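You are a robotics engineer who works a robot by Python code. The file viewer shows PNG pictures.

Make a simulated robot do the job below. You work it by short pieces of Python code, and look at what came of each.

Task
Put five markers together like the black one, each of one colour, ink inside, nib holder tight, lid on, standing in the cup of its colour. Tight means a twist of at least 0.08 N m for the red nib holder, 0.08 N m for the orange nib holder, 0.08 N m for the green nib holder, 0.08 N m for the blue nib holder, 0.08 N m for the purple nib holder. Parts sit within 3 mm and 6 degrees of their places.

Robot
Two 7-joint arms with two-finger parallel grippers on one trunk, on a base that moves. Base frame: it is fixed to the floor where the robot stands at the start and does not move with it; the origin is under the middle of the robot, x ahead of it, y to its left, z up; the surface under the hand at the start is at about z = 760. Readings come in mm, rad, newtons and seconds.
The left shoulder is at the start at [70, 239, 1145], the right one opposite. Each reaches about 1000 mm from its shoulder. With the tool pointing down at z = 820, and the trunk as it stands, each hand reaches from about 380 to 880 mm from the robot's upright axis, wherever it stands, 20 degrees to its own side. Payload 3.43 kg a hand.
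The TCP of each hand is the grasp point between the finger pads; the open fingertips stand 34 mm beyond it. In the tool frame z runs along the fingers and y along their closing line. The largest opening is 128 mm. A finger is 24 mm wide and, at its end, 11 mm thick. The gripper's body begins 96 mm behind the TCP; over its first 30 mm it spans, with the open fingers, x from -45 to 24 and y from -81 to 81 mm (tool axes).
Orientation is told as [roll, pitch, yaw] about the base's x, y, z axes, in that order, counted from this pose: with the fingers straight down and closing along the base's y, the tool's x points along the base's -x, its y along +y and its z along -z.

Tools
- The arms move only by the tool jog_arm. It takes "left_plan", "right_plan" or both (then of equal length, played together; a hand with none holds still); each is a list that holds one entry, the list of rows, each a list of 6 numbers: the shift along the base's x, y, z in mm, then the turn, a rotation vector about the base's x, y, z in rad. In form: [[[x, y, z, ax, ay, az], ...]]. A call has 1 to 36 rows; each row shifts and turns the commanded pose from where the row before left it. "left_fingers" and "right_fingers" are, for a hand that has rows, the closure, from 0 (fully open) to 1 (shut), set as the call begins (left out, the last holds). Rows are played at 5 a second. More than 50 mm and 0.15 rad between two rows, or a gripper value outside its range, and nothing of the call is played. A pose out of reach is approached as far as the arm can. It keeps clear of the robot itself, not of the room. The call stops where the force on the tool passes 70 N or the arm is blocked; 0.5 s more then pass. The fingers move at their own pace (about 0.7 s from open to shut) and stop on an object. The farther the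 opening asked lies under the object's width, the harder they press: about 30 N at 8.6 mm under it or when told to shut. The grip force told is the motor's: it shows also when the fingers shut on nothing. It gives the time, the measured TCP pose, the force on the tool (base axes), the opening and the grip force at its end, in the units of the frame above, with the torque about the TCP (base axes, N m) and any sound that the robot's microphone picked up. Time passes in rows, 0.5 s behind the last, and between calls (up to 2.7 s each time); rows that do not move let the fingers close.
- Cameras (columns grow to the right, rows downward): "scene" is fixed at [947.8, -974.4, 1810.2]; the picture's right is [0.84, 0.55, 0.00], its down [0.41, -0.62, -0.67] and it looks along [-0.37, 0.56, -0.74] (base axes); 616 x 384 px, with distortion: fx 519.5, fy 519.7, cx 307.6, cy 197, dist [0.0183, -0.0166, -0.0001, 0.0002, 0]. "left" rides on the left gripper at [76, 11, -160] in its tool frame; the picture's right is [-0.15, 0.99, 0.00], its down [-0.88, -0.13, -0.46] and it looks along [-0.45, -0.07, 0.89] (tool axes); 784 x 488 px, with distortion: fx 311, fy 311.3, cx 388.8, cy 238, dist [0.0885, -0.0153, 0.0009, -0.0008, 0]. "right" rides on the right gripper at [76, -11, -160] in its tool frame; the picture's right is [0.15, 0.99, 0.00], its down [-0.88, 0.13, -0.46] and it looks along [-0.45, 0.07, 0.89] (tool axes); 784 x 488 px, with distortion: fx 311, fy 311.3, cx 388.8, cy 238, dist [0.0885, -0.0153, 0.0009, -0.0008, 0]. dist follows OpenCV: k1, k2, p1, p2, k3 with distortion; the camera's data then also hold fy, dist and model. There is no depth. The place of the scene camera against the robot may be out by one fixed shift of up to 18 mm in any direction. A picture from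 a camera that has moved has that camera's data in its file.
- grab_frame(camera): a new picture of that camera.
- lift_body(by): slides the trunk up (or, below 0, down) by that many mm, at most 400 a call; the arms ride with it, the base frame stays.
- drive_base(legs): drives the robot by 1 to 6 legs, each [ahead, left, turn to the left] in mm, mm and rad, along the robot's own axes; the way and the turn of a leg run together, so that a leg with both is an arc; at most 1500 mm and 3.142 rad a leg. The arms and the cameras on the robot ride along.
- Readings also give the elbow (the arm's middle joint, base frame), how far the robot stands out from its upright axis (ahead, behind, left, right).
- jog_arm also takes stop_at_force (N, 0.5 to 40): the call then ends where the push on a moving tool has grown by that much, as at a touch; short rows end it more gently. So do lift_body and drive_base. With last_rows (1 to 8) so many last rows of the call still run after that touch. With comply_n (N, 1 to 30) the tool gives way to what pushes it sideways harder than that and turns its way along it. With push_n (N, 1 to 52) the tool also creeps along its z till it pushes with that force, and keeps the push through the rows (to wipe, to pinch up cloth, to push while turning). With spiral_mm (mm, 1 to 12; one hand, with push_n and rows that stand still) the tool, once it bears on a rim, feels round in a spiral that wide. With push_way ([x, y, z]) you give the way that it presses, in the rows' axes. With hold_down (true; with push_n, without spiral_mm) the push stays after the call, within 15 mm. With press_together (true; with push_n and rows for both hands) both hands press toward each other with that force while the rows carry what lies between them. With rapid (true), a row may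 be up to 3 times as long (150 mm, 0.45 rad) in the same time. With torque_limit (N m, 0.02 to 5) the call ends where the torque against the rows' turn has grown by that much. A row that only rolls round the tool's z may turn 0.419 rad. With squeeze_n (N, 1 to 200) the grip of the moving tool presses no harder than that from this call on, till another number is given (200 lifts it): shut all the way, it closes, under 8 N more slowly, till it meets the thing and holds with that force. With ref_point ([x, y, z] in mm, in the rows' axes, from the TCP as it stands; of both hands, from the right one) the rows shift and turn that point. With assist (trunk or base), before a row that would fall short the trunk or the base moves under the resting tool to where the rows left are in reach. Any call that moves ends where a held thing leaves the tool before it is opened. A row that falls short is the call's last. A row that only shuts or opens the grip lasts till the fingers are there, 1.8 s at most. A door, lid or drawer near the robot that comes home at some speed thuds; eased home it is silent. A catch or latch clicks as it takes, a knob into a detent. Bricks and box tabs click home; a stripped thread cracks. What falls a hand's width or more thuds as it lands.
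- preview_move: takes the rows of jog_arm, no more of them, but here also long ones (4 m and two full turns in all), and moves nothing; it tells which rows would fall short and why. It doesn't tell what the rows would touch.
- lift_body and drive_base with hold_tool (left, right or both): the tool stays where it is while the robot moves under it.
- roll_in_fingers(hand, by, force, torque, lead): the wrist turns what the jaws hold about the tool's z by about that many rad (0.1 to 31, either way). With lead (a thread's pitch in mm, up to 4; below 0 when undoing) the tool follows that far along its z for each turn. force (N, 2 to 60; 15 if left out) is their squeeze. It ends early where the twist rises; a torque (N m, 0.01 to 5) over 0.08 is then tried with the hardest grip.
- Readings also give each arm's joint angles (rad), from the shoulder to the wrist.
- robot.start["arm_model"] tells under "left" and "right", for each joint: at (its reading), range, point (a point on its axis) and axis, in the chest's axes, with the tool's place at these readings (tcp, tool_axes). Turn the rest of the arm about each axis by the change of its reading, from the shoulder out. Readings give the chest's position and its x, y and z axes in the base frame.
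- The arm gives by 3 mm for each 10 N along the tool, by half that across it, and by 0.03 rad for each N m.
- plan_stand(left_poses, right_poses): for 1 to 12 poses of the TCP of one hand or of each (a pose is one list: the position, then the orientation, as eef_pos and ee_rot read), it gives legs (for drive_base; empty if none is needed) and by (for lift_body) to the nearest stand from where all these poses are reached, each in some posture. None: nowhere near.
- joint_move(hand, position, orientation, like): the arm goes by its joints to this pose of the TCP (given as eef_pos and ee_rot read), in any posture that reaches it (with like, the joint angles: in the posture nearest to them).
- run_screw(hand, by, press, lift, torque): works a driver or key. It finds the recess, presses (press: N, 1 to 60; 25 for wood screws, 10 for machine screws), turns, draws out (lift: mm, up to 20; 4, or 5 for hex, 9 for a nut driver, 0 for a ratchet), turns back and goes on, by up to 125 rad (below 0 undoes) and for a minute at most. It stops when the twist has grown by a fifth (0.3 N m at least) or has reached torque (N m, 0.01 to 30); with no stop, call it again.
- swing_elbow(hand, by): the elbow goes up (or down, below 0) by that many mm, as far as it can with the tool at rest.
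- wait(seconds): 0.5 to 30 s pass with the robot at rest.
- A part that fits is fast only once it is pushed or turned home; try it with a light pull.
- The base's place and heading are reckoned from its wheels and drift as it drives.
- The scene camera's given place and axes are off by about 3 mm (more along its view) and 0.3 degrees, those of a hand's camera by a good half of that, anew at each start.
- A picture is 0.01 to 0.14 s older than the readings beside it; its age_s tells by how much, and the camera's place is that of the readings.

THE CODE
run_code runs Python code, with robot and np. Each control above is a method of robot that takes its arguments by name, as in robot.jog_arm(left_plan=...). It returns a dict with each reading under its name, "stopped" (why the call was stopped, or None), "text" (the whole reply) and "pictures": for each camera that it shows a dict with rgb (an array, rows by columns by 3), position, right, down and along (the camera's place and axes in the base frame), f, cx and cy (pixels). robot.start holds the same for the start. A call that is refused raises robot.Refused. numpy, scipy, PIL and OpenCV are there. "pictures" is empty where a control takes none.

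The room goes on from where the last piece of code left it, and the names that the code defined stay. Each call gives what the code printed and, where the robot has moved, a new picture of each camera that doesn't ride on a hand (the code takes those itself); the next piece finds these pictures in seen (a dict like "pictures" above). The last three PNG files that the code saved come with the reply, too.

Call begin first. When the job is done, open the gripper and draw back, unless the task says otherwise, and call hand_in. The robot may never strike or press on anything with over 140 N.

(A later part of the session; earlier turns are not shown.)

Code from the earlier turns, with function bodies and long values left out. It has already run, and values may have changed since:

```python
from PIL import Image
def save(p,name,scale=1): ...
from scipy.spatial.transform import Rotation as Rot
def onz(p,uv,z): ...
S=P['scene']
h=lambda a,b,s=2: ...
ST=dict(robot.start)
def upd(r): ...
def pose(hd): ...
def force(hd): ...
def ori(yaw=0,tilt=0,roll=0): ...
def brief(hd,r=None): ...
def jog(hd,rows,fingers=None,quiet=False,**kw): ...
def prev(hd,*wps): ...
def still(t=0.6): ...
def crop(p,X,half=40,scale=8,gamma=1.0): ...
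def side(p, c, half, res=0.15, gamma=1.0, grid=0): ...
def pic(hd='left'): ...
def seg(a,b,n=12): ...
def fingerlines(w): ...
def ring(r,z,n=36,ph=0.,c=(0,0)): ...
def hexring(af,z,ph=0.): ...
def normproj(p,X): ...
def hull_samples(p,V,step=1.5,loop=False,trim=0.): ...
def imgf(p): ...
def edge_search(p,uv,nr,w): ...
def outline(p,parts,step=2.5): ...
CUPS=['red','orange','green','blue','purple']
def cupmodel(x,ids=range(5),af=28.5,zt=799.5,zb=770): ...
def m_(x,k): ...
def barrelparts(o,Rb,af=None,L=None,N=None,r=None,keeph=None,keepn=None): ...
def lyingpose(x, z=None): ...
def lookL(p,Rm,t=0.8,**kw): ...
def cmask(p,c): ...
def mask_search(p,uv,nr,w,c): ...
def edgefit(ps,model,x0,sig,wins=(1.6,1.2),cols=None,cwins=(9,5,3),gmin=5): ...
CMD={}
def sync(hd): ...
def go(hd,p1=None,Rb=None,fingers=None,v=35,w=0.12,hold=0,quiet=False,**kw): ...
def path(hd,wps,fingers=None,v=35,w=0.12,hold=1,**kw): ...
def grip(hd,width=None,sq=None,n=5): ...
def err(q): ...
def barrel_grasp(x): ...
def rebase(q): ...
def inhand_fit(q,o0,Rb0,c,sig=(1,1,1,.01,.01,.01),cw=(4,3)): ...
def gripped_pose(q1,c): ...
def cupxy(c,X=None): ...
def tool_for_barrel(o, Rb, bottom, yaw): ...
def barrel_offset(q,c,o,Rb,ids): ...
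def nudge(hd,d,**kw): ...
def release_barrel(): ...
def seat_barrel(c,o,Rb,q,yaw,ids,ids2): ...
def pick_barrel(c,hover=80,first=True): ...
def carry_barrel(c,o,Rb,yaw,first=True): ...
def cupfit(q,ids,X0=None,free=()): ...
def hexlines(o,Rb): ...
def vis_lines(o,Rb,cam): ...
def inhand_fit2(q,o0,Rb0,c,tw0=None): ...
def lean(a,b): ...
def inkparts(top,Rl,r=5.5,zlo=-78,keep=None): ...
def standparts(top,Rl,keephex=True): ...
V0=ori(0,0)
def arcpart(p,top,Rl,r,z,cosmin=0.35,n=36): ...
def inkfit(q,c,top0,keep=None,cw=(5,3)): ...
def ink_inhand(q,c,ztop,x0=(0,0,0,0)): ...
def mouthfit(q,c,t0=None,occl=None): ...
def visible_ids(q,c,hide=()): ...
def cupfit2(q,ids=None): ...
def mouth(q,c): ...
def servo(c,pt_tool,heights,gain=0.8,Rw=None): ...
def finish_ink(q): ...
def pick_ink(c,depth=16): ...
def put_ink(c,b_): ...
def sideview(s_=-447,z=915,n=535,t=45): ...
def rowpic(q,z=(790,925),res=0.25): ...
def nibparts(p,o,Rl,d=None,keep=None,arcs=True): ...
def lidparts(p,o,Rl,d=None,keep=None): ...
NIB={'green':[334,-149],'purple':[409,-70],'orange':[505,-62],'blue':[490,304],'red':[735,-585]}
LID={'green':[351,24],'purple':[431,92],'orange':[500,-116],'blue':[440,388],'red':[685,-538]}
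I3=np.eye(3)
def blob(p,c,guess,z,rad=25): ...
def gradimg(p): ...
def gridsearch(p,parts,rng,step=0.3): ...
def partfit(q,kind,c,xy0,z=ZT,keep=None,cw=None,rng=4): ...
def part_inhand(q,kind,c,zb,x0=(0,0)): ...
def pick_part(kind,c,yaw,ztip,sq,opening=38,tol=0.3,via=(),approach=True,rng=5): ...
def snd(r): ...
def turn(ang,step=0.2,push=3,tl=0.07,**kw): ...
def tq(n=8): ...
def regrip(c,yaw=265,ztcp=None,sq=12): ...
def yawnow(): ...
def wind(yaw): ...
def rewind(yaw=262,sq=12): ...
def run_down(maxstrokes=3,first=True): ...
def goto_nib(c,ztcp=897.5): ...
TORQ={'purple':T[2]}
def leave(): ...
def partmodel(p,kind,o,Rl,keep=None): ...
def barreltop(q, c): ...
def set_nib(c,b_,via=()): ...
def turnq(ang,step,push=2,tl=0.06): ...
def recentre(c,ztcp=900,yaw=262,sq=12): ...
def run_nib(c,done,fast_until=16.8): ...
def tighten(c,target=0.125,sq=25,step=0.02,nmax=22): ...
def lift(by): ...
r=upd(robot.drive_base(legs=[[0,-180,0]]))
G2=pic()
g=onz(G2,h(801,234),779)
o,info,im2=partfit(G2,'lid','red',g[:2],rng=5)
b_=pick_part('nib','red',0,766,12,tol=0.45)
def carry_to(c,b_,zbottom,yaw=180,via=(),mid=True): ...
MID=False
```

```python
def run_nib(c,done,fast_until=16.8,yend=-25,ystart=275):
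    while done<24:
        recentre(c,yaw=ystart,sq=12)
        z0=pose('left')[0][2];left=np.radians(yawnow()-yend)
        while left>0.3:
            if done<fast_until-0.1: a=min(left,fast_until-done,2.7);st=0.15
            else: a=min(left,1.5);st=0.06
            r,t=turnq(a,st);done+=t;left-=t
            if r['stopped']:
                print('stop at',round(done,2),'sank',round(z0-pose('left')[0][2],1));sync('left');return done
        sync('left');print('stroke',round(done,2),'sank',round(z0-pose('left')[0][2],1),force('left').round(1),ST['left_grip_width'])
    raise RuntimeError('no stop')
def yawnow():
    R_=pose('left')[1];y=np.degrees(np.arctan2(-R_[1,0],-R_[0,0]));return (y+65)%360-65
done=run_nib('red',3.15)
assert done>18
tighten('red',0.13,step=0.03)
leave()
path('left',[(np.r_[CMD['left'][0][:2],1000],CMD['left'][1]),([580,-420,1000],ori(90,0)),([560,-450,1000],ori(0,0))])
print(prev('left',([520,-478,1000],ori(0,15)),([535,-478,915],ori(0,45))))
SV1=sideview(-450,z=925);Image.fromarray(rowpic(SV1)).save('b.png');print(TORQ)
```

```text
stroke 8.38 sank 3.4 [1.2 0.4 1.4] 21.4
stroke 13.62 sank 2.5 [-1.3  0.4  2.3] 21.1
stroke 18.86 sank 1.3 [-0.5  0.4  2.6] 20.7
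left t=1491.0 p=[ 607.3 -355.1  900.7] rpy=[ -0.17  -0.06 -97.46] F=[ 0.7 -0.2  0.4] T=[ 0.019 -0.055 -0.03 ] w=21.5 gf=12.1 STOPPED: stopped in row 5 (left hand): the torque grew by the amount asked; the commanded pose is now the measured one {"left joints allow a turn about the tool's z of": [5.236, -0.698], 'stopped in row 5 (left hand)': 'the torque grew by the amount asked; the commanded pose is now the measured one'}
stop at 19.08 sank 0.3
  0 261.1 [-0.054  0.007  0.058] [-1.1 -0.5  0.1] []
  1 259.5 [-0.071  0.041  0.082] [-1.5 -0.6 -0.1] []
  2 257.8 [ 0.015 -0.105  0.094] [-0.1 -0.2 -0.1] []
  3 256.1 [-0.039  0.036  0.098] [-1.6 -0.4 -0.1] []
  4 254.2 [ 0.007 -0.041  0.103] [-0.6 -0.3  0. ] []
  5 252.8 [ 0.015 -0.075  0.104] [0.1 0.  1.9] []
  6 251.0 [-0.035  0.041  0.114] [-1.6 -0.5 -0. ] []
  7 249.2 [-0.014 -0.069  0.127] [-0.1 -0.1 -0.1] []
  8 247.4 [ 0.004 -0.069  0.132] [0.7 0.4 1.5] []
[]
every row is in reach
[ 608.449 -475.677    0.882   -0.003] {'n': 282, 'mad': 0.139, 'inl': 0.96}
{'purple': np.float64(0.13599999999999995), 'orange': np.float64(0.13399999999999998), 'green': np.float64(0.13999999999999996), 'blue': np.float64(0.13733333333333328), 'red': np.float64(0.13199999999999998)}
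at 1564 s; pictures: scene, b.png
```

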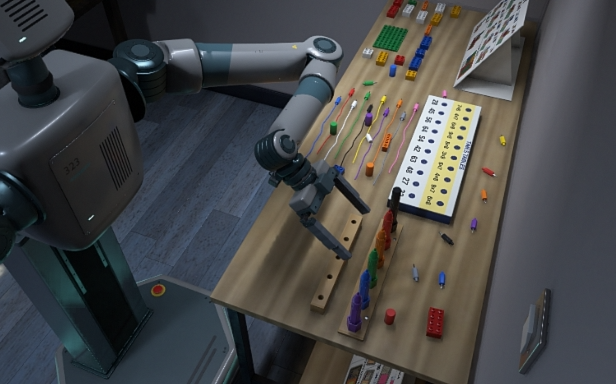

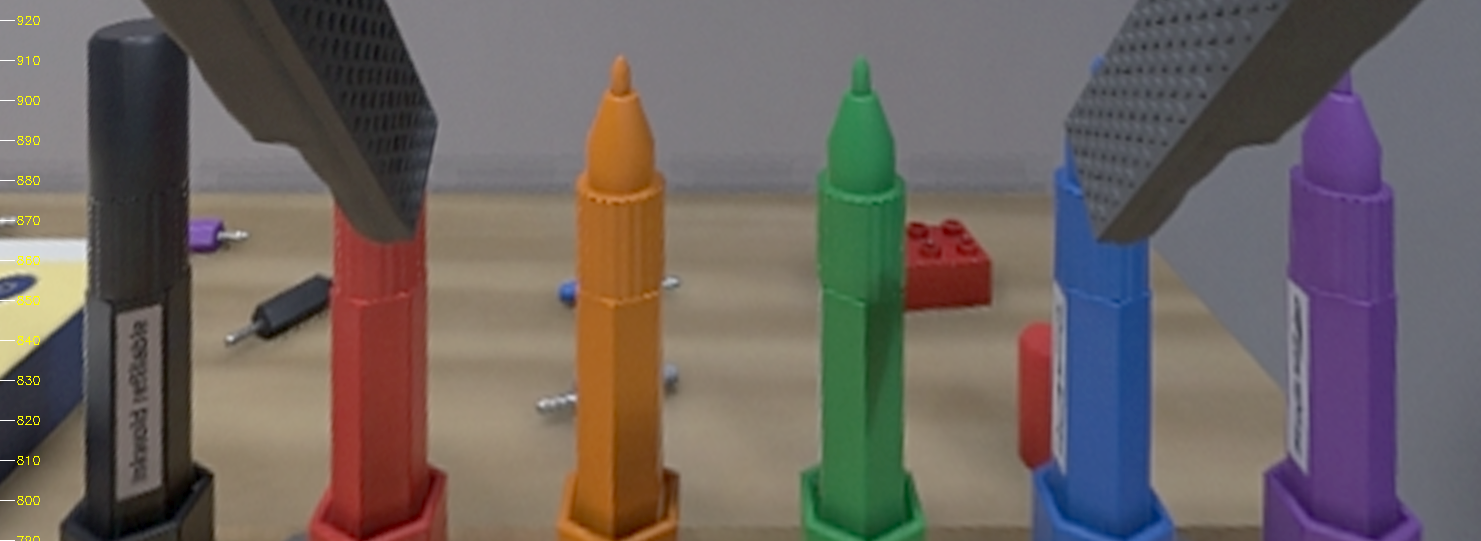

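```python
CUP=np.array([608.4,-475.9,0.6,-0.003])
b_=pick_part('lid','red',0,774,30,tol=0.5,via=[([530,-460,1000],ori(0,10)),([676,-548,1000],V0)])
def set_lid(c,b_,yaw,via=()):
    Rg=ori(yaw,0);p0,Ra=CMD['left'];tgt=np.r_[cupxy(c)[:2],935+b_[2]]
    path('left',[(np.r_[p0[:2],1015],Ra)]+list(via)+[(np.r_[tgt[:2],1015],Rg),(tgt,Rg)]);still()
    d,q=servo(c,b_,[52,36])
    nudge('left',[-0.7*d[0],-0.7*d[1],0],hold=1,quiet=True)
    r=nudge('left',[0,0,-(d[2]-28)],v=2,stop_at_force=3,quiet=True);assert not r['stopped']
    still();d,q=servo(c,b_,[])
    if np.linalg.norm(d[:2])>0.4: nudge('left',[-0.8*d[0],-0.8*d[1],0],hold=1,quiet=True)
    r=nudge('left',[0,0,-(d[2]-12)],v=1,stop_at_force=4,quiet=True);print(snd(r));still()
    d,q=servo(c,b_,[]);print(ST['left_mean force'])
    Image.fromarray(crop(q,(389,200),(60,70),6,0.7)).save('set.png')
    return d
d=set_lid('red',b_,0)
```

```text
fused-cmd [-0.16  2.74 -0.31] [ 0.12 -0.15 -0.05]
hover [ 676.708 -548.094] [ 676.186 -548.433  760.3  ] {'n': 78, 'mad': 0.139, 'inl': 1.0}
  low [ -1.18   0.46 -46.93] {'n': 88, 'mad': 0.246, 'inl': 0.81}
  low [  0.21   0.12 -46.51] {'n': 88, 'mad': 0.259, 'inl': 0.84}
left t=1576.1 p=[ 677.3 -547.4  806. ] rpy=[-0.    0.4  -0.11] F=[-0.3 -0.5  0.7] T=[-0.037  0.018 -0.02 ] w=20.7 gf=30.5
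inhand [ 0.039  0.011 46.511] {'n': 36, 'mad': 0.435, 'inl': 0.67}
  off [ 0.31 -1.01 67.8 ] {'n': 142, 'mad': 0.101, 'inl': 0.89}
  off [ 0.79  0.07 53.63] {'n': 152, 'mad': 0.109, 'inl': 0.89}
  off [ 0.55  0.27 35.98] {'n': 161, 'mad': 0.096, 'inl': 0.86}
  off [ 0.45  0.51 26.88] {'n': 165, 'mad': 0.145, 'inl': 0.9}
left t=1594.4 p=[ 609.6 -357.1  927.1] rpy=[ 0.    0.4  -0.06] F=[ 0.3  0.1 -0.2] T=[ 0.043  0.011 -0.04 ] w=20.7 gf=30.0 STOPPED: stopped in row 16 (left hand): the force on the tool changed by as much as was asked; the commanded pose now lies on the row's line, as far along as the tool got {"left joints allow a turn about the tool's z of": [0.698, -5.236], 'heard': 'snap', 'stopped in row 16 (left hand)': "the force on the tool changed by as much as was asked; the commanded pose now lies on the row's line, as far along as the tool got"}
['heard: snap']
  off [-0.41 -0.62 14.86] {'n': 178, 'mad': 0.107, 'inl': 0.92}
[-0.13, 0.24, 1.7]
at 1595 s; pictures: scene, pick.png, set.png
```

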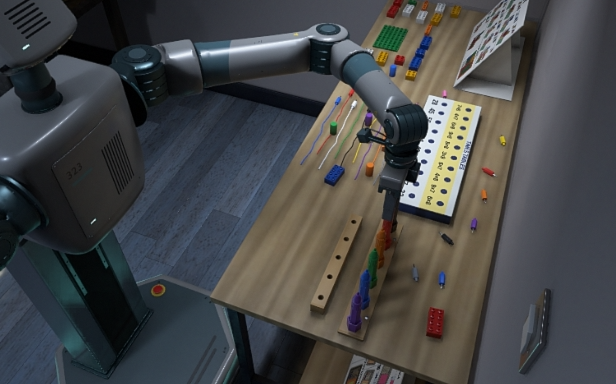

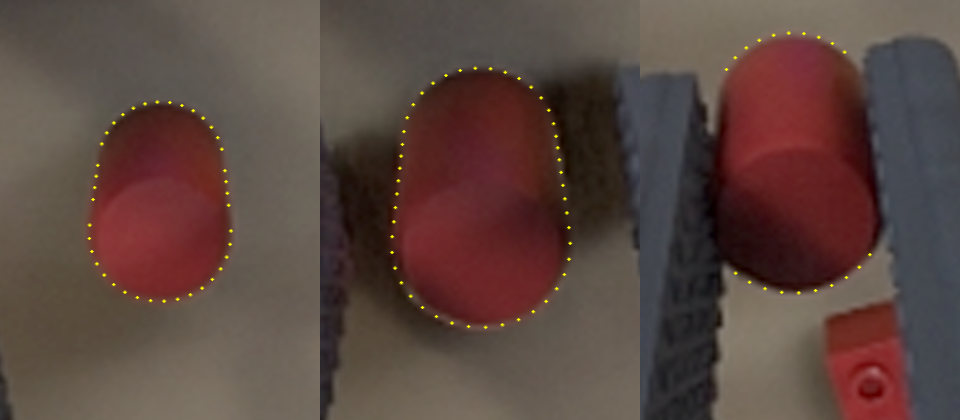

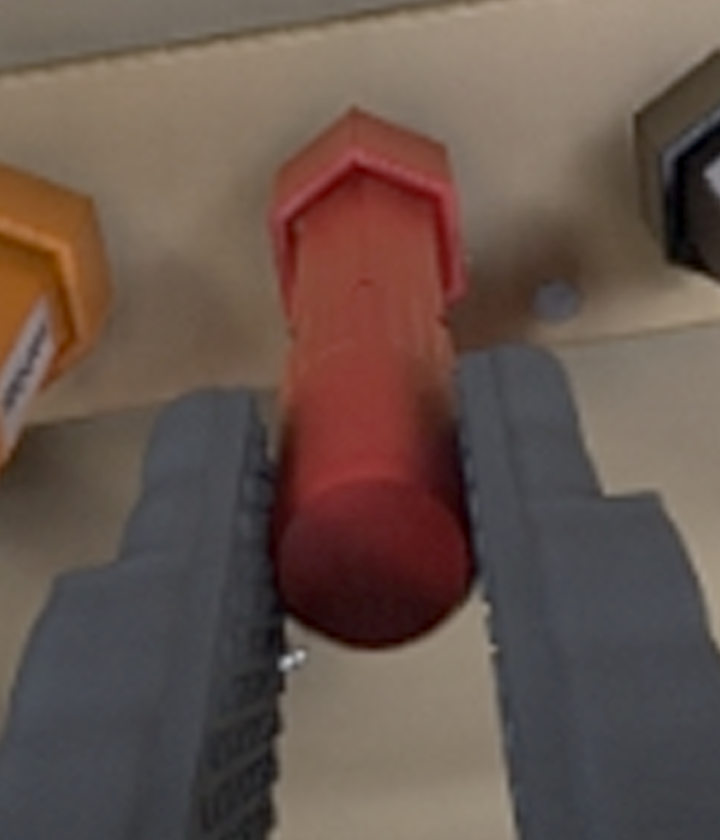

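```python
def press_lid(c,b_):
    r=jog('left',[[0.]*6]*6,push_n=15,quiet=True);brief('left');print(snd(r),ST['left_mean force']);sync('left')
    d,q=servo(c,b_,[])
    r=grip('left',36,n=4);print(snd(r));still();sync('left')
    q=pic();Image.fromarray(crop(q,(389,200),(60,70),6,0.7)).save('set.png')
    r=nudge('left',[0,0,80],v=20,quiet=True,stop_at_force=8);assert not r['stopped']
press_lid('red',b_)
path('left',[([540,-400,1010],ori(45,0))])
r=upd(robot.drive_base(legs=[[0,180,0]]));still(2.0);sync('left');sync('right');brief('left');print(ST['robot x, y, heading'],r['stopped'])
b_=pick_part('lid','orange',90,774,30,tol=0.5,via=[([500,-150,1000],ori(90,0))])
```

```text
left t=1596.3 p=[ 609.2 -357.5  926.8] rpy=[0.17 0.17 0.  ] F=[-0.7  0.1 15.2] T=[0.097 0.072 0.03 ] w=20.7 gf=30.4
[] [-0.65, 0.93, 11.92]
  off [-0.41 -0.57 14.58] {'n': 176, 'mad': 0.106, 'inl': 0.9}
[]
left t=1608.8 p=[ 540.8 -217.4 1002. ] rpy=[-0.11 -0.23 45.09] F=[ 0.1 -0.8  0.3] T=[-0.03  -0.045  0.03 ] w=35.3 gf=0.1
[58.3, -456.4, 0.202] None
  fused-cmd [ 0.83  1.46 -1.82] [ 0.17 -0.18 -0.12]
hover [ 498.658 -117.421] [ 496.09  -116.583  760.3  ] {'n': 78, 'mad': 0.172, 'inl': 0.91}
  low [  0.83   1.21 -48.95] {'n': 88, 'mad': 0.21, 'inl': 0.89}
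  low [ -0.08   0.07 -49.48] {'n': 88, 'mad': 0.207, 'inl': 0.9}
left t=1620.9 p=[ 496.6 -118.2  809.7] rpy=[ 0.4   0.06 90.01] F=[ 0.2 -0.  -0.1] T=[-0.011  0.043 -0.02 ] w=20.5 gf=29.8
inhand [ 0.07   0.012 49.271] {'n': 36, 'mad': 0.161, 'inl': 0.97}
at 1625 s; pictures: scene, set.png, pick.png
```

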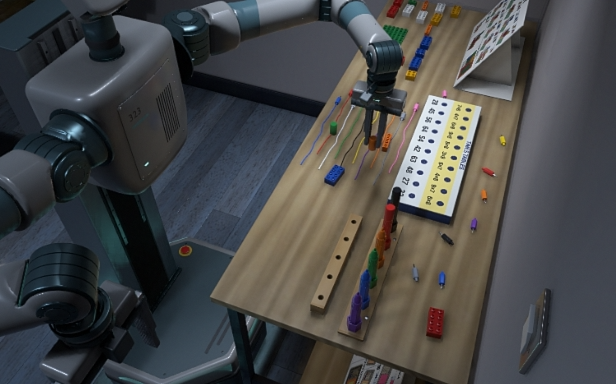

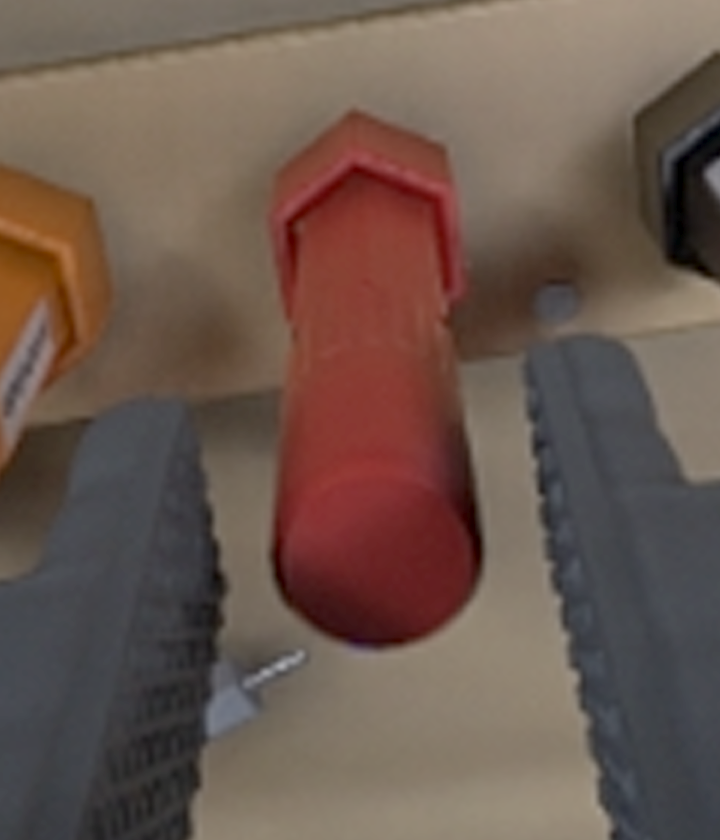

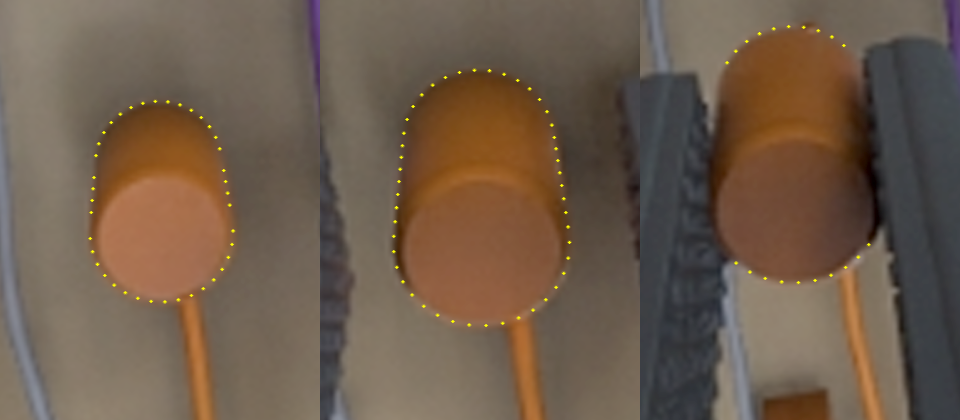

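```python
CUP=np.array([607.5,-477.0,0.4,-0.005])
d=set_lid('orange',b_,0,via=[([540,-300,1015],ori(30,0))])
assert d[2]<19
press_lid('orange',b_)
LID['purple']=LID['purple']+[-2,0.5]
b_=pick_part('lid','purple',90,774,30,tol=0.5,via=[([540,-300,1010],ori(45,0)),([450,50,1000],ori(90,0))])
d=set_lid('purple',b_,0,via=[([520,-300,1015],ori(30,0))])
assert d[2]<19
press_lid('purple',b_)
```

```text
off [ 1.03 -1.24 70.78] {'n': 131, 'mad': 0.162, 'inl': 0.96}
  off [-0.27 -0.91 51.75] {'n': 143, 'mad': 0.144, 'inl': 0.96}
  off [-0.19  0.41 37.11] {'n': 150, 'mad': 0.147, 'inl': 0.96}
  off [ 0.44 -0.78 27.13] {'n': 160, 'mad': 0.181, 'inl': 0.93}
['heard: snap']
  off [-0.06  0.24 14.34] {'n': 171, 'mad': 0.15, 'inl': 0.97}
[0.46, 0.26, 2.32]
left t=1643.2 p=[ 607.4 -416.8  929.3] rpy=[ 0.06 -0.06  0.  ] F=[-0.2  1.2 15.8] T=[ 0.062 -0.044  0.01 ] w=20.5 gf=29.6
[] [-0.1, 0.77, 11.95]
  off [-0.23  0.03 14.2 ] {'n': 171, 'mad': 0.138, 'inl': 0.94}
[]
  fused-cmd [-1.43 -0.08 -8.54] [-0.25 -0.22  0.01]
hover [428.899  95.196] [428.497  95.074 760.3  ] {'n': 80, 'mad': 0.103, 'inl': 0.97}
  low [ -1.78   0.   -47.25] {'n': 88, 'mad': 0.226, 'inl': 0.94}
  low [ -0.6   -0.11 -47.  ] {'n': 88, 'mad': 0.161, 'inl': 0.85}
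left t=1664.3 p=[430.5  93.8 807.5] rpy=[ 0.23 -0.29 89.95] F=[ 0.5 -0.6  0.2] T=[-0.004  0.031 -0.03 ] w=20.7 gf=30.4
inhand [ 0.162  0.017 46.997] {'n': 36, 'mad': 0.313, 'inl': 0.86}
  off [ 1.64 -0.43 71.64] {'n': 153, 'mad': 0.118, 'inl': 0.93}
  off [ 0.08  1.   51.93] {'n': 166, 'mad': 0.101, 'inl': 0.92}
  off [-0.29 -0.06 35.46] {'n': 178, 'mad': 0.106, 'inl': 0.89}
  off [ 1.24  0.33 26.8 ] {'n': 188, 'mad': 0.13, 'inl': 0.95}
left t=1685.5 p=[ 606.5 -596.9  928.8] rpy=[ 0.06 -0.23  0.06] F=[0.3 0.9 1.3] T=[ 0.097 -0.071  0.   ] w=20.7 gf=29.4 STOPPED: stopped in row 16 (left hand): the force on the tool changed by as much as was asked; the commanded pose now lies on the row's line, as far along as the tool got {"left joints allow a turn about the tool's z of": [1.047, -4.887], 'heard': 'snap', 'stopped in row 16 (left hand)': "the force on the tool changed by as much as was asked; the commanded pose now lies on the row's line, as far along as the tool got"}
['heard: snap']
  off [-0.25 -0.05 15.68] {'n': 195, 'mad': 0.131, 'inl': 0.97}
[0.54, 0.45, 1.06]
left t=1687.5 p=[ 606.4 -597.1  928.5] rpy=[-0.   -0.29  0.11] F=[-0.7  1.1 15.1] T=[ 0.127 -0.027  0.   ] w=20.7 gf=30.5
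[] [0.25, 1.35, 11.76]
  off [-0.32 -0.15 15.1 ] {'n': 191, 'mad': 0.107, 'inl': 0.92}
[]
at 1694 s; pictures: scene, pick.png, set.png
```

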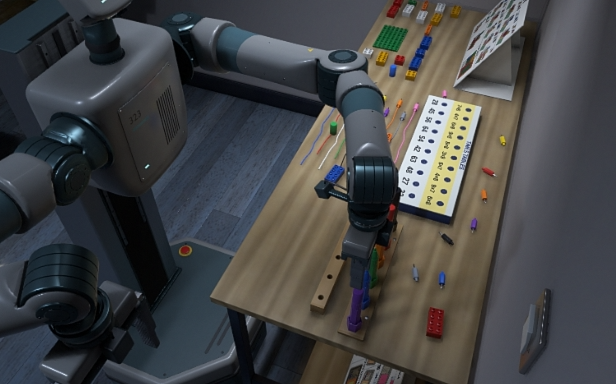

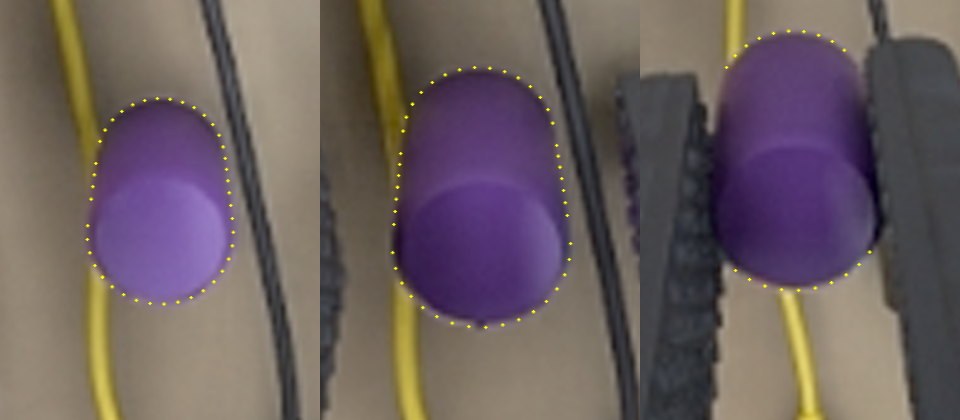

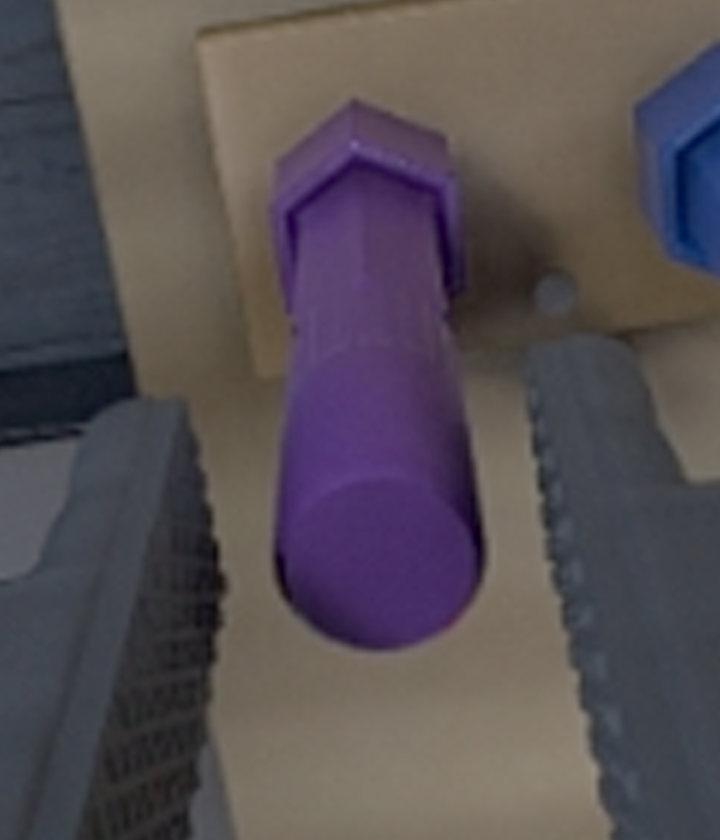

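```python
still();sync('left')
LID['green']=LID['green']+[-2,0.5]
b_=pick_part('lid','green',120,774,30,tol=0.5,via=[(np.r_[CMD['left'][0][:2],1015],V0),([540,-300,1010],ori(45,0)),([420,20,980],ori(120,0))])
d=set_lid('green',b_,0,via=[([450,-50,1015],ori(80,0)),([520,-300,1015],ori(30,0))])
assert d[2]<19
press_lid('green',b_);still();sync('left')
LID['blue']=LID['blue']+[-1,0.5]
b_=pick_part('lid','blue',60,774,30,tol=0.5,opening=36,via=[(np.r_[CMD['left'][0][:2],1015],V0),([540,-300,1010],ori(45,0)),([470,0,1000],ori(60,0)),([430,330,980],ori(60,0))])
```

```text
fused-cmd [ 0.77 -1.74 -0.43] [-0.05  0.   -0.26]
hover [340.24   14.843] [339.268  14.664 760.3  ] {'n': 78, 'mad': 0.197, 'inl': 0.83}
  low [  0.66  -1.08 -48.47] {'n': 88, 'mad': 0.162, 'inl': 0.91}
  low [  0.41   0.23 -48.92] {'n': 88, 'mad': 0.173, 'inl': 0.9}
left t=1709.9 p=[340.5  14.7 809.9] rpy=[  0.     0.11 120.15] F=[-0.4  1.   0.7] T=[ 0.025 -0.026 -0.01 ] w=20.6 gf=30.1
inhand [ 0.244  0.055 48.742] {'n': 36, 'mad': 0.132, 'inl': 1.0}
  off [ 3.45 -0.01 70.  ] {'n': 123, 'mad': 0.152, 'inl': 0.99}
  off [-0.89  0.07 52.72] {'n': 133, 'mad': 0.128, 'inl': 0.98}
  off [-0.46  1.1  36.07] {'n': 139, 'mad': 0.136, 'inl': 0.96}
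  off [ 0.02  0.19 27.5 ] {'n': 147, 'mad': 0.164, 'inl': 0.95}
left t=1731.5 p=[ 608.3 -475.6  928.8] rpy=[-0.17  0.06  0.23] F=[-1.5  0.2  0.9] T=[0.077 0.025 0.   ] w=20.6 gf=29.9 STOPPED: stopped in row 17 (left hand): the force on the tool changed by as much as was asked; the commanded pose now lies on the row's line, as far along as the tool got {"left joints allow a turn about the tool's z of": [1.047, -4.887], 'heard': 'snap', 'stopped in row 17 (left hand)': "the force on the tool changed by as much as was asked; the commanded pose now lies on the row's line, as far along as the tool got"}
['heard: snap']
  off [ 0.54  0.42 15.06] {'n': 157, 'mad': 0.157, 'inl': 0.96}
[-0.57, 0.09, 0.79]
left t=1733.5 p=[ 607.7 -475.8  928.5] rpy=[-0.11 -0.17  0.29] F=[-0.7  0.5 13.4] T=[ 0.087  0.074 -0.04 ] w=20.6 gf=30.0
[] [-0.66, 0.71, 13.01]
  off [ 0.19 -0.11 14.59] {'n': 157, 'mad': 0.142, 'inl': 0.98}
[]
  fused-cmd [-0.3   0.92 -0.73] [ 0.02  0.09 -0.18]
hover [429.277 379.604] [428.526 380.118 760.3  ] {'n': 78, 'mad': 0.097, 'inl': 0.99}
  low [  0.68  -0.6  -47.63] {'n': 88, 'mad': 0.147, 'inl': 0.93}
  low [  0.75  -0.7  -47.74] {'n': 88, 'mad': 0.128, 'inl': 0.94}
  low [  0.26   0.96 -47.93] {'n': 88, 'mad': 0.13, 'inl': 0.97}
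  low [ -0.91   0.12 -46.65] {'n': 88, 'mad': 0.196, 'inl': 0.92}
left t=1759.9 p=[428.2 379.4 807.4] rpy=[ 0.23  0.11 59.82] F=[ 1.  -0.1  0. ] T=[-0.018  0.014 -0.02 ] w=20.3 gf=30.1
inhand [-0.187 -0.053 47.615] {'n': 36, 'mad': 0.152, 'inl': 0.97}
at 1764 s; pictures: scene, set.png, pick.png
```

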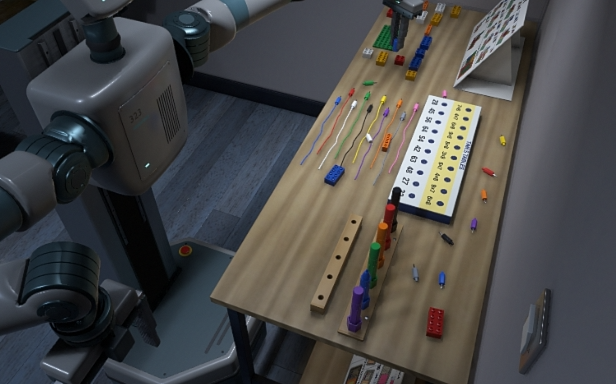

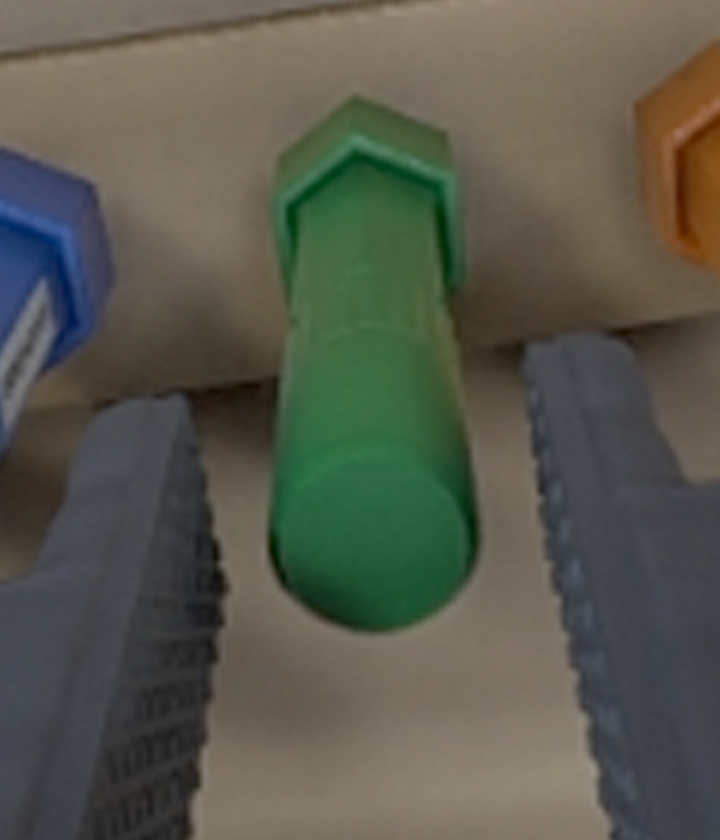

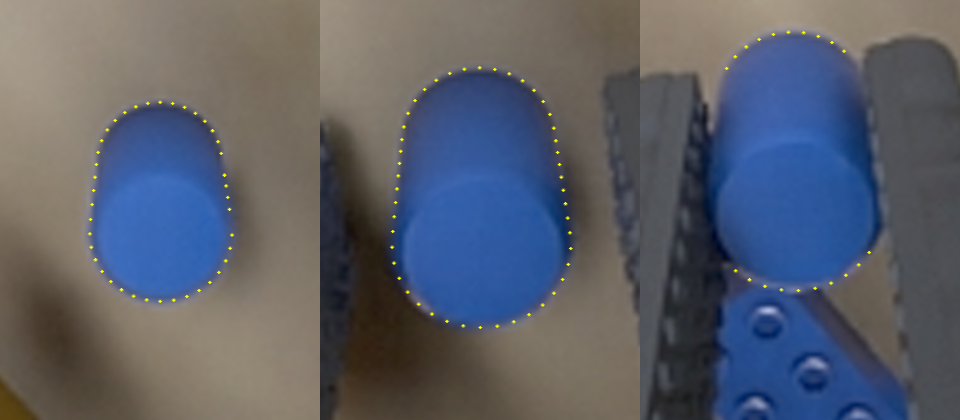

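```python
d=set_lid('blue',b_,0,via=[([470,0,1015],ori(60,0)),([520,-300,1015],ori(30,0))])
assert d[2]<19
press_lid('blue',b_);still();sync('left')
path('left',[(np.r_[CMD['left'][0][:2],1015],V0),([520,-450,1015],ori(0,15))])
path('left',[([530,-447,975],ori(0,45))],fingers=0);still();SV2=pic()
save(SV2,'a.png',2);Image.fromarray(rowpic(SV2,(760,930))).save('b.png')
```

```text
off [-0.29 -0.78 70.94] {'n': 135, 'mad': 0.12, 'inl': 0.97}
  off [ 0.02  0.61 51.55] {'n': 148, 'mad': 0.118, 'inl': 0.93}
  off [ 0.48  0.3  35.8 ] {'n': 158, 'mad': 0.123, 'inl': 0.94}
  off [-0.5  -0.81 27.96] {'n': 165, 'mad': 0.145, 'inl': 0.93}
left t=1783.9 p=[ 606.8 -537.3  928.7] rpy=[ 0.23 -0.17  0.11] F=[0.  0.5 1.6] T=[ 0.097 -0.071  0.   ] w=20.3 gf=30.2 STOPPED: stopped in row 16 (left hand): the force on the tool changed by as much as was asked; the commanded pose now lies on the row's line, as far along as the tool got {"left joints allow a turn about the tool's z of": [1.047, -4.887], 'heard': 'snap', 'stopped in row 16 (left hand)': "the force on the tool changed by as much as was asked; the commanded pose now lies on the row's line, as far along as the tool got"}
['heard: snap']
  off [-0.33 -0.71 16.8 ] {'n': 173, 'mad': 0.168, 'inl': 0.96}
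[0.17, 0.94, 1.63]
left t=1785.9 p=[ 606.6 -537.5  928.4] rpy=[ 0.23 -0.46 -0.  ] F=[ 0.3  2.1 14.8] T=[ 0.168 -0.025  0.02 ] w=20.3 gf=29.6
[] [0.15, 1.67, 11.85]
  off [-0.52 -0.85 16.09] {'n': 175, 'mad': 0.14, 'inl': 0.95}
[]
[ 606.451 -474.816    0.136   -0.003] {'n': 263, 'mad': 0.128, 'inl': 0.95}
at 1797 s; pictures: scene, set.png, a.png, b.png
```

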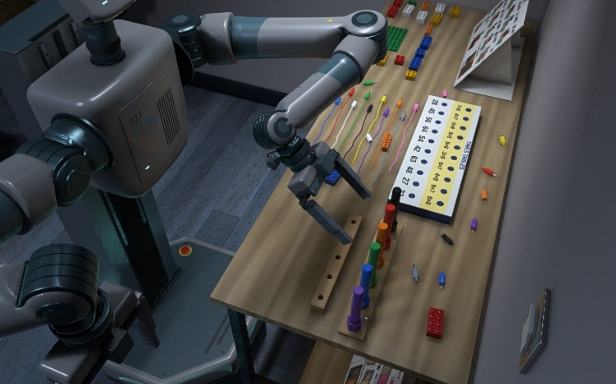

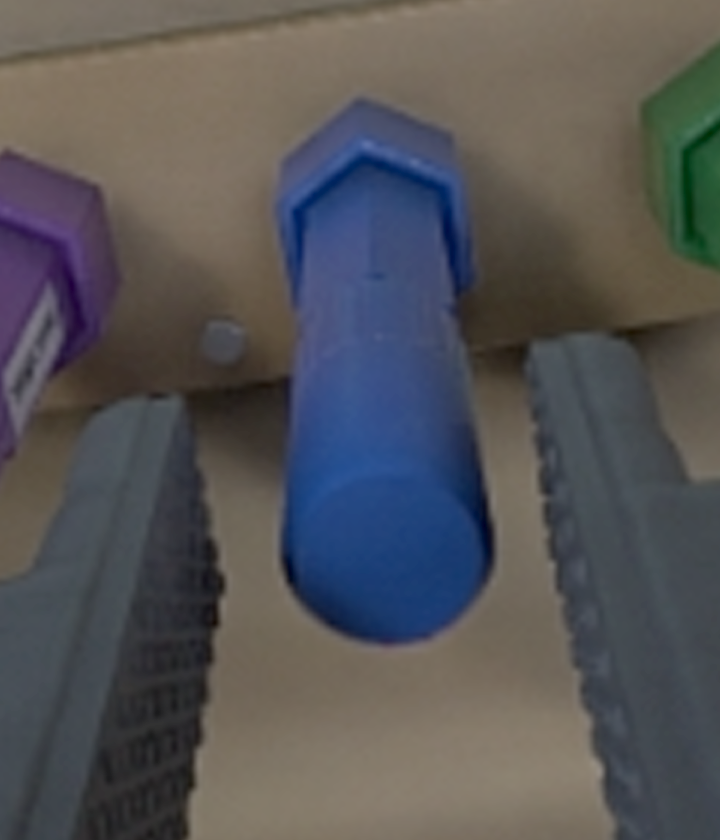

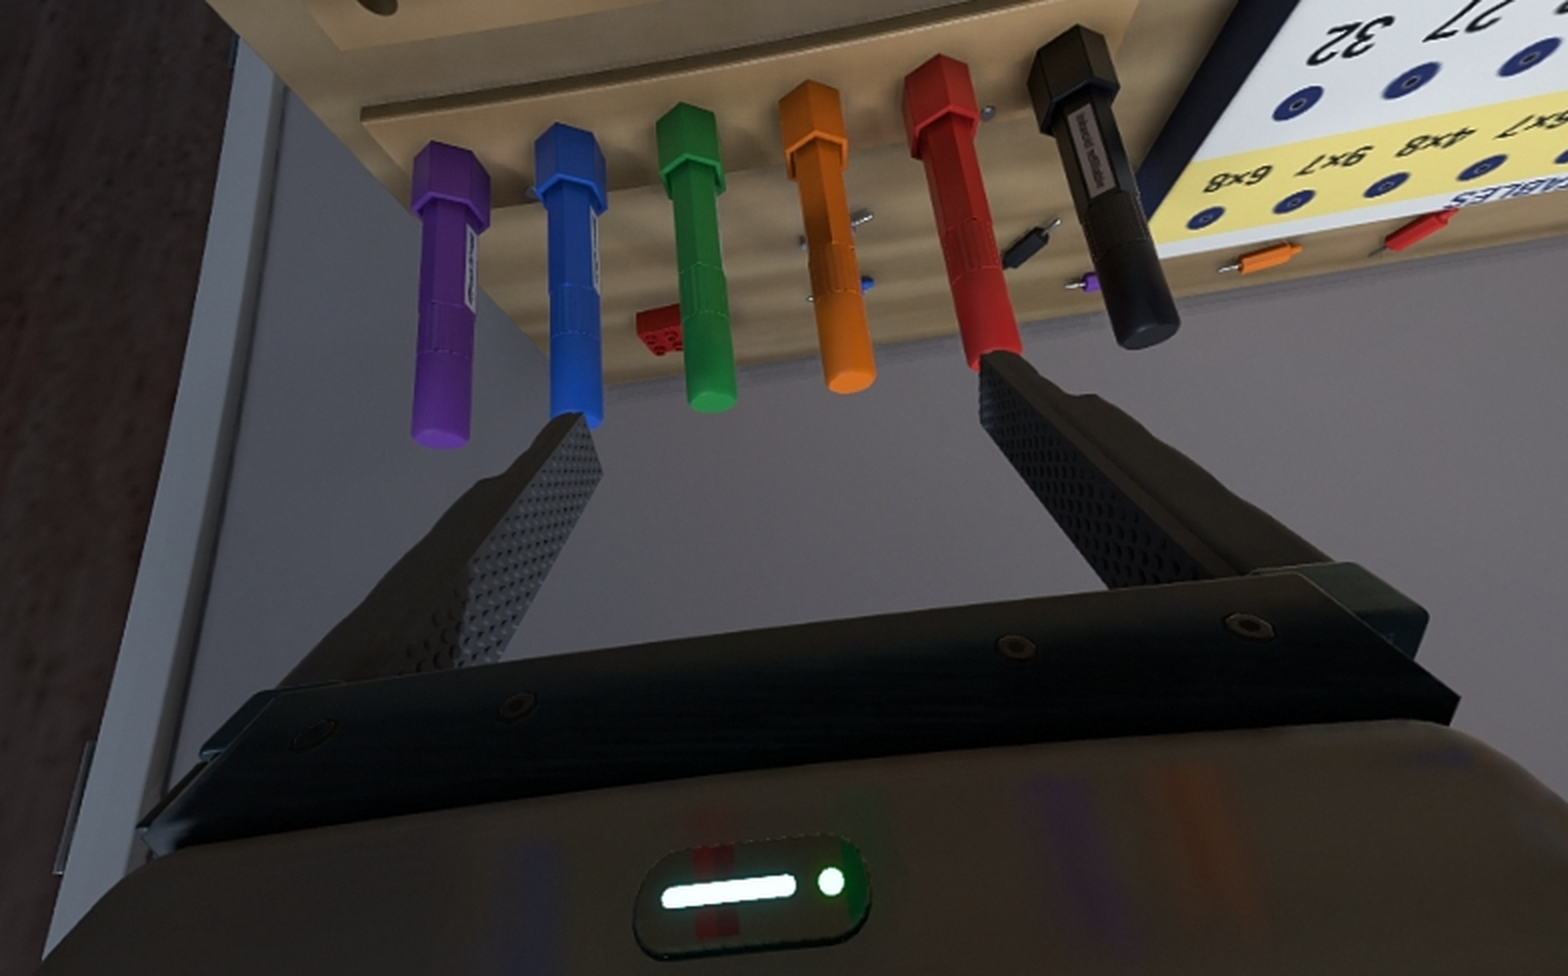

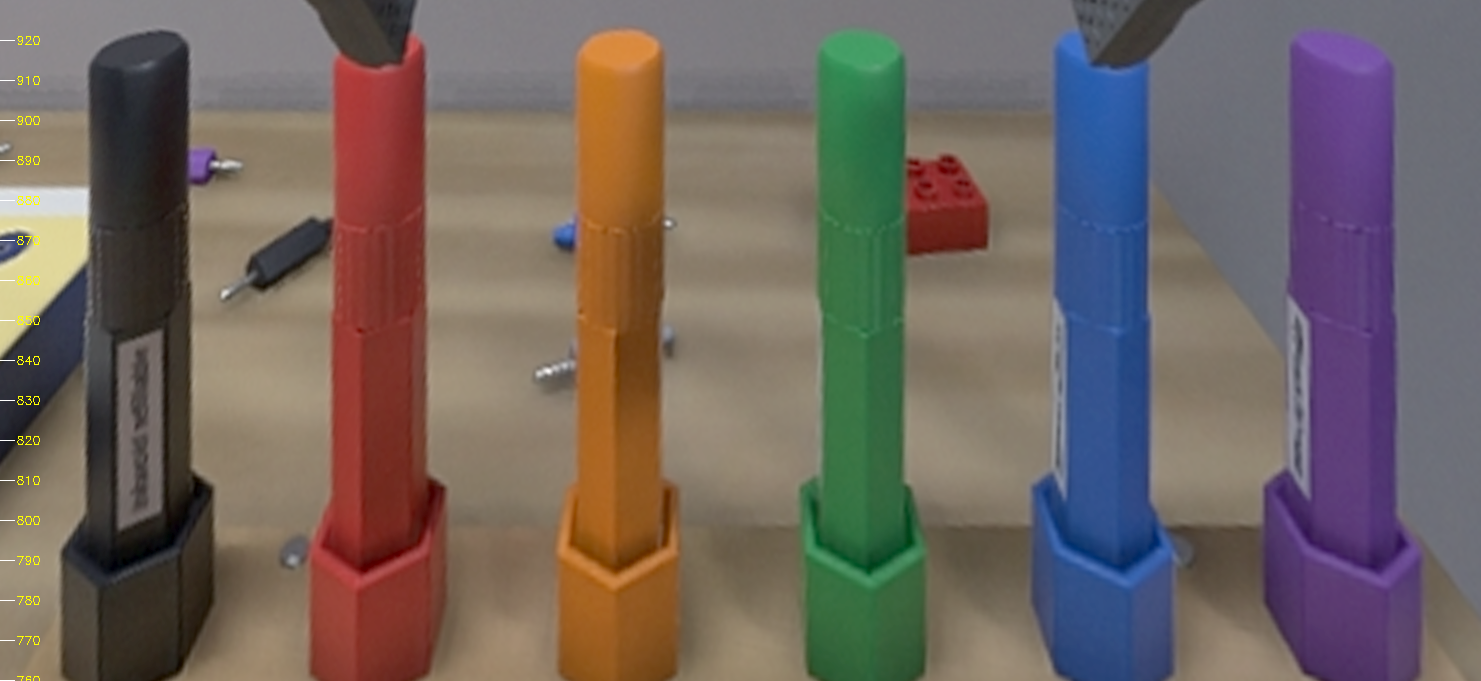

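```python
path('left',[([500,-510,950],ori(0,50))]);still();SV3=pic()
path('left',[([500,-385,950],ori(0,50))]);still();SV4=pic()
Xs=[cupfit2(p)[0] for p in (SV3,SV4)];print(Xs)
ims=[]
for i,c in enumerate(['black']+CUPS):
    ps=[SV3,SV4]
    def base(k): return Xs[k][:3]+Rot.from_euler('z',Xs[k][3]).apply([0,-60*(i-3),0])
    f=lambda x,k:lidparts(ps[k],base(k)+[x[0],x[1],x[2]-37.6],I3,keep=lambda L:L[:,2]>3)
    x,info=edgefit(ps,f,[0,0,916.5],[1,2,2],wins=(2.5,1.5,1.1),gmin=2);print(c,x,info)
    k=0 if i>=3 else 1
    ims.append(side(ps[k],base(k)+[0,0,882],(16,42),0.12,0.6,10))
Image.fromarray(np.hstack(ims)).save('b.png')
path('left',[([480,-300,1050],ori(0,10)),([440,-100,1080],ori(0,0))],fingers=0)
still(2.0);brief('left');brief('right')
S1=robot.grab_frame(camera='scene')['pictures']['scene']
Image.fromarray(np.hstack([S['rgb'][:,200:540],S1['rgb'][:,200:540]])).resize((1700,960),Image.LANCZOS).save('a.png')
```

```text
[array([ 605.488, -476.398,    0.561,   -0.004]), array([ 606.671, -476.053,    0.445,   -0.003])]
black [ -0.122   0.037 917.353] {'n': 134, 'mad': 0.131, 'inl': 0.84}
red [ -0.052   0.005 917.405] {'n': 132, 'mad': 0.097, 'inl': 0.94}
orange [  0.07   -0.147 917.411] {'n': 116, 'mad': 0.111, 'inl': 0.83}
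green [ -0.135  -0.216 917.211] {'n': 122, 'mad': 0.1, 'inl': 0.84}
blue [ -0.131  -0.108 917.3  ] {'n': 112, 'mad': 0.08, 'inl': 0.93}
purple [  0.021  -0.111 917.431] {'n': 123, 'mad': 0.108, 'inl': 0.87}
left t=1806.5 p=[ 441.3  -98.  1079.3] rpy=[ 0.17  0.23 -0.17] F=[0.5 0.5 0.2] T=[ 0.051 -0.     0.03 ] w=127.4 gf=0.1
right t=1806.5 p=[ 358.7 -970.1 1102.9] rpy=[ 0.17  0.11 -0.  ] F=[-0.2  0.7  0.5] T=[-0.029  0.006  0.07 ] w=128.1 gf=0.1
at 1806 s; pictures: scene, b.png, a.png
```

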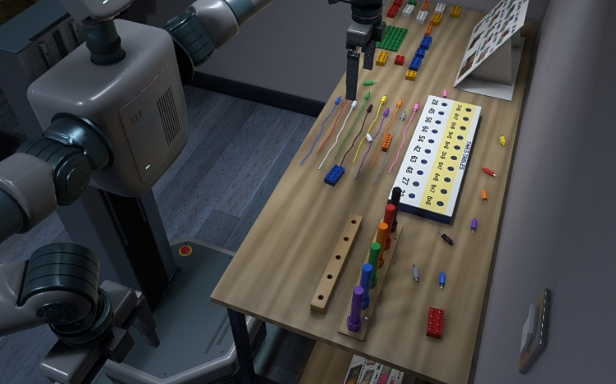

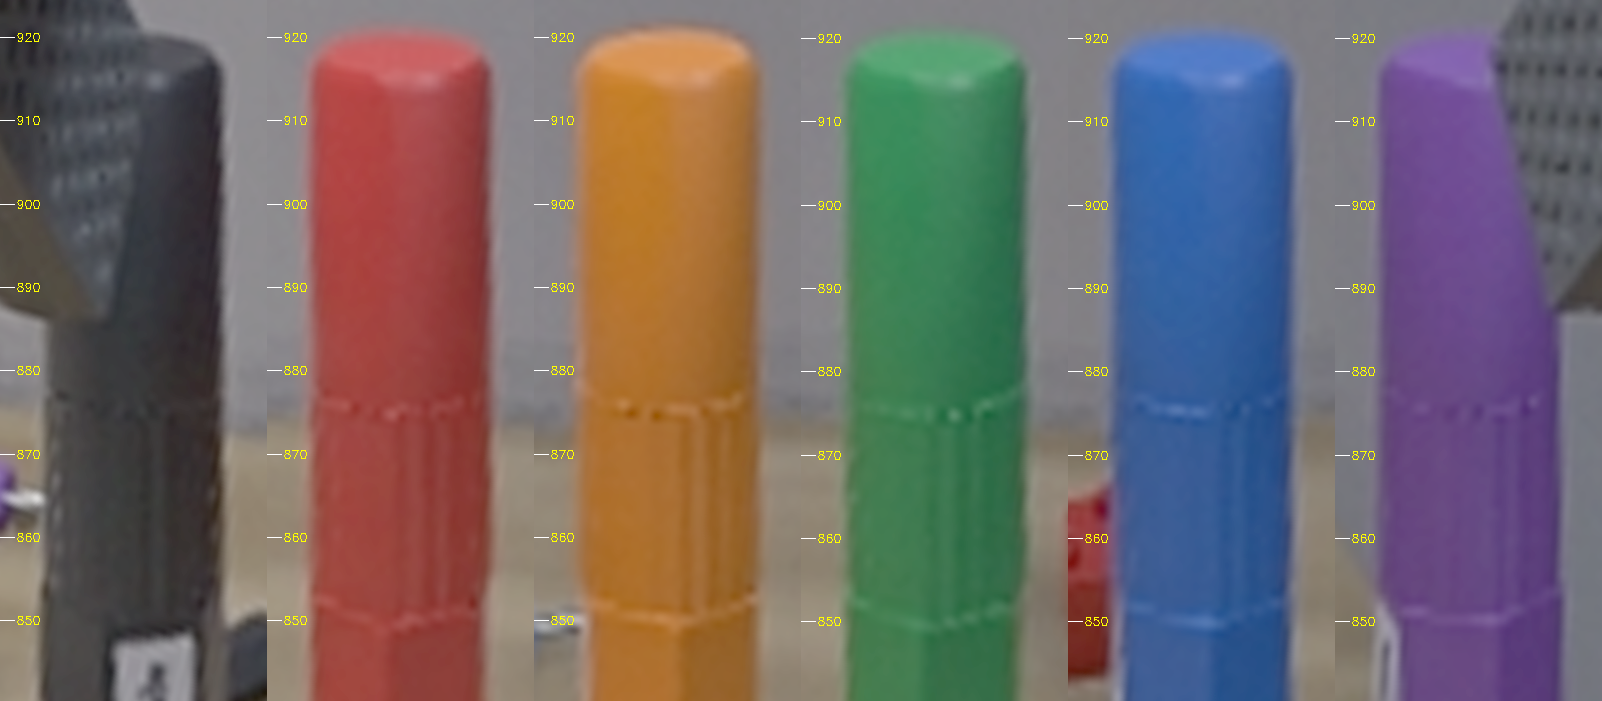

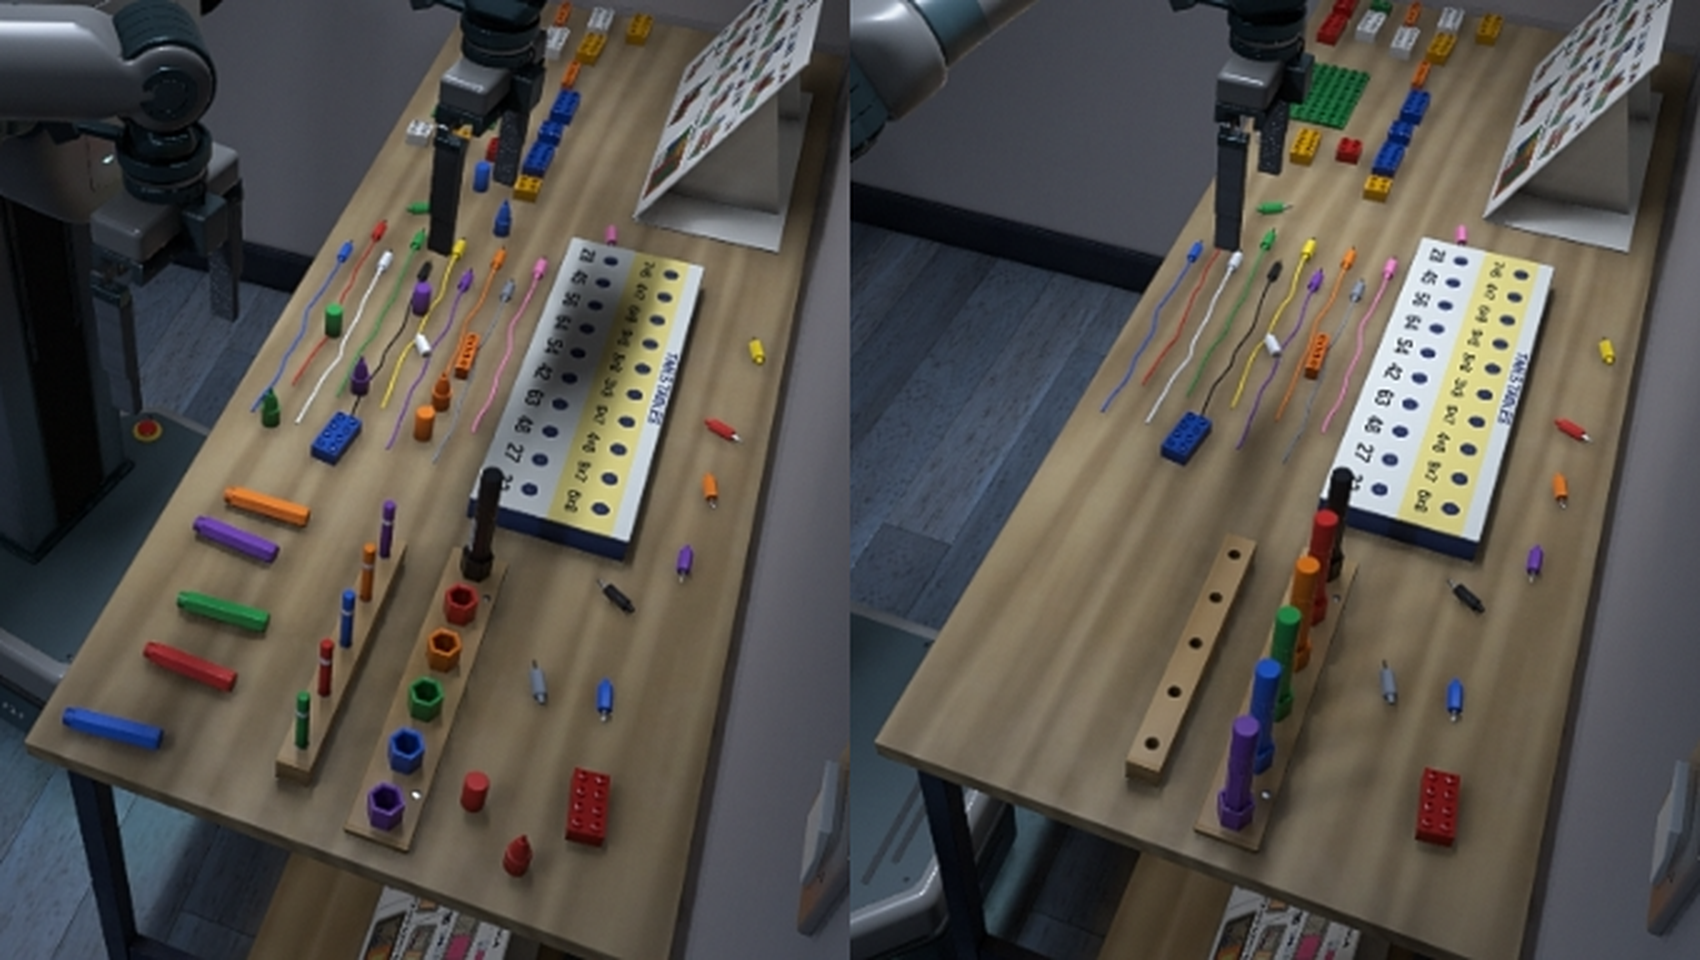

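Request:
hand_in()

```text
Handed in.
```

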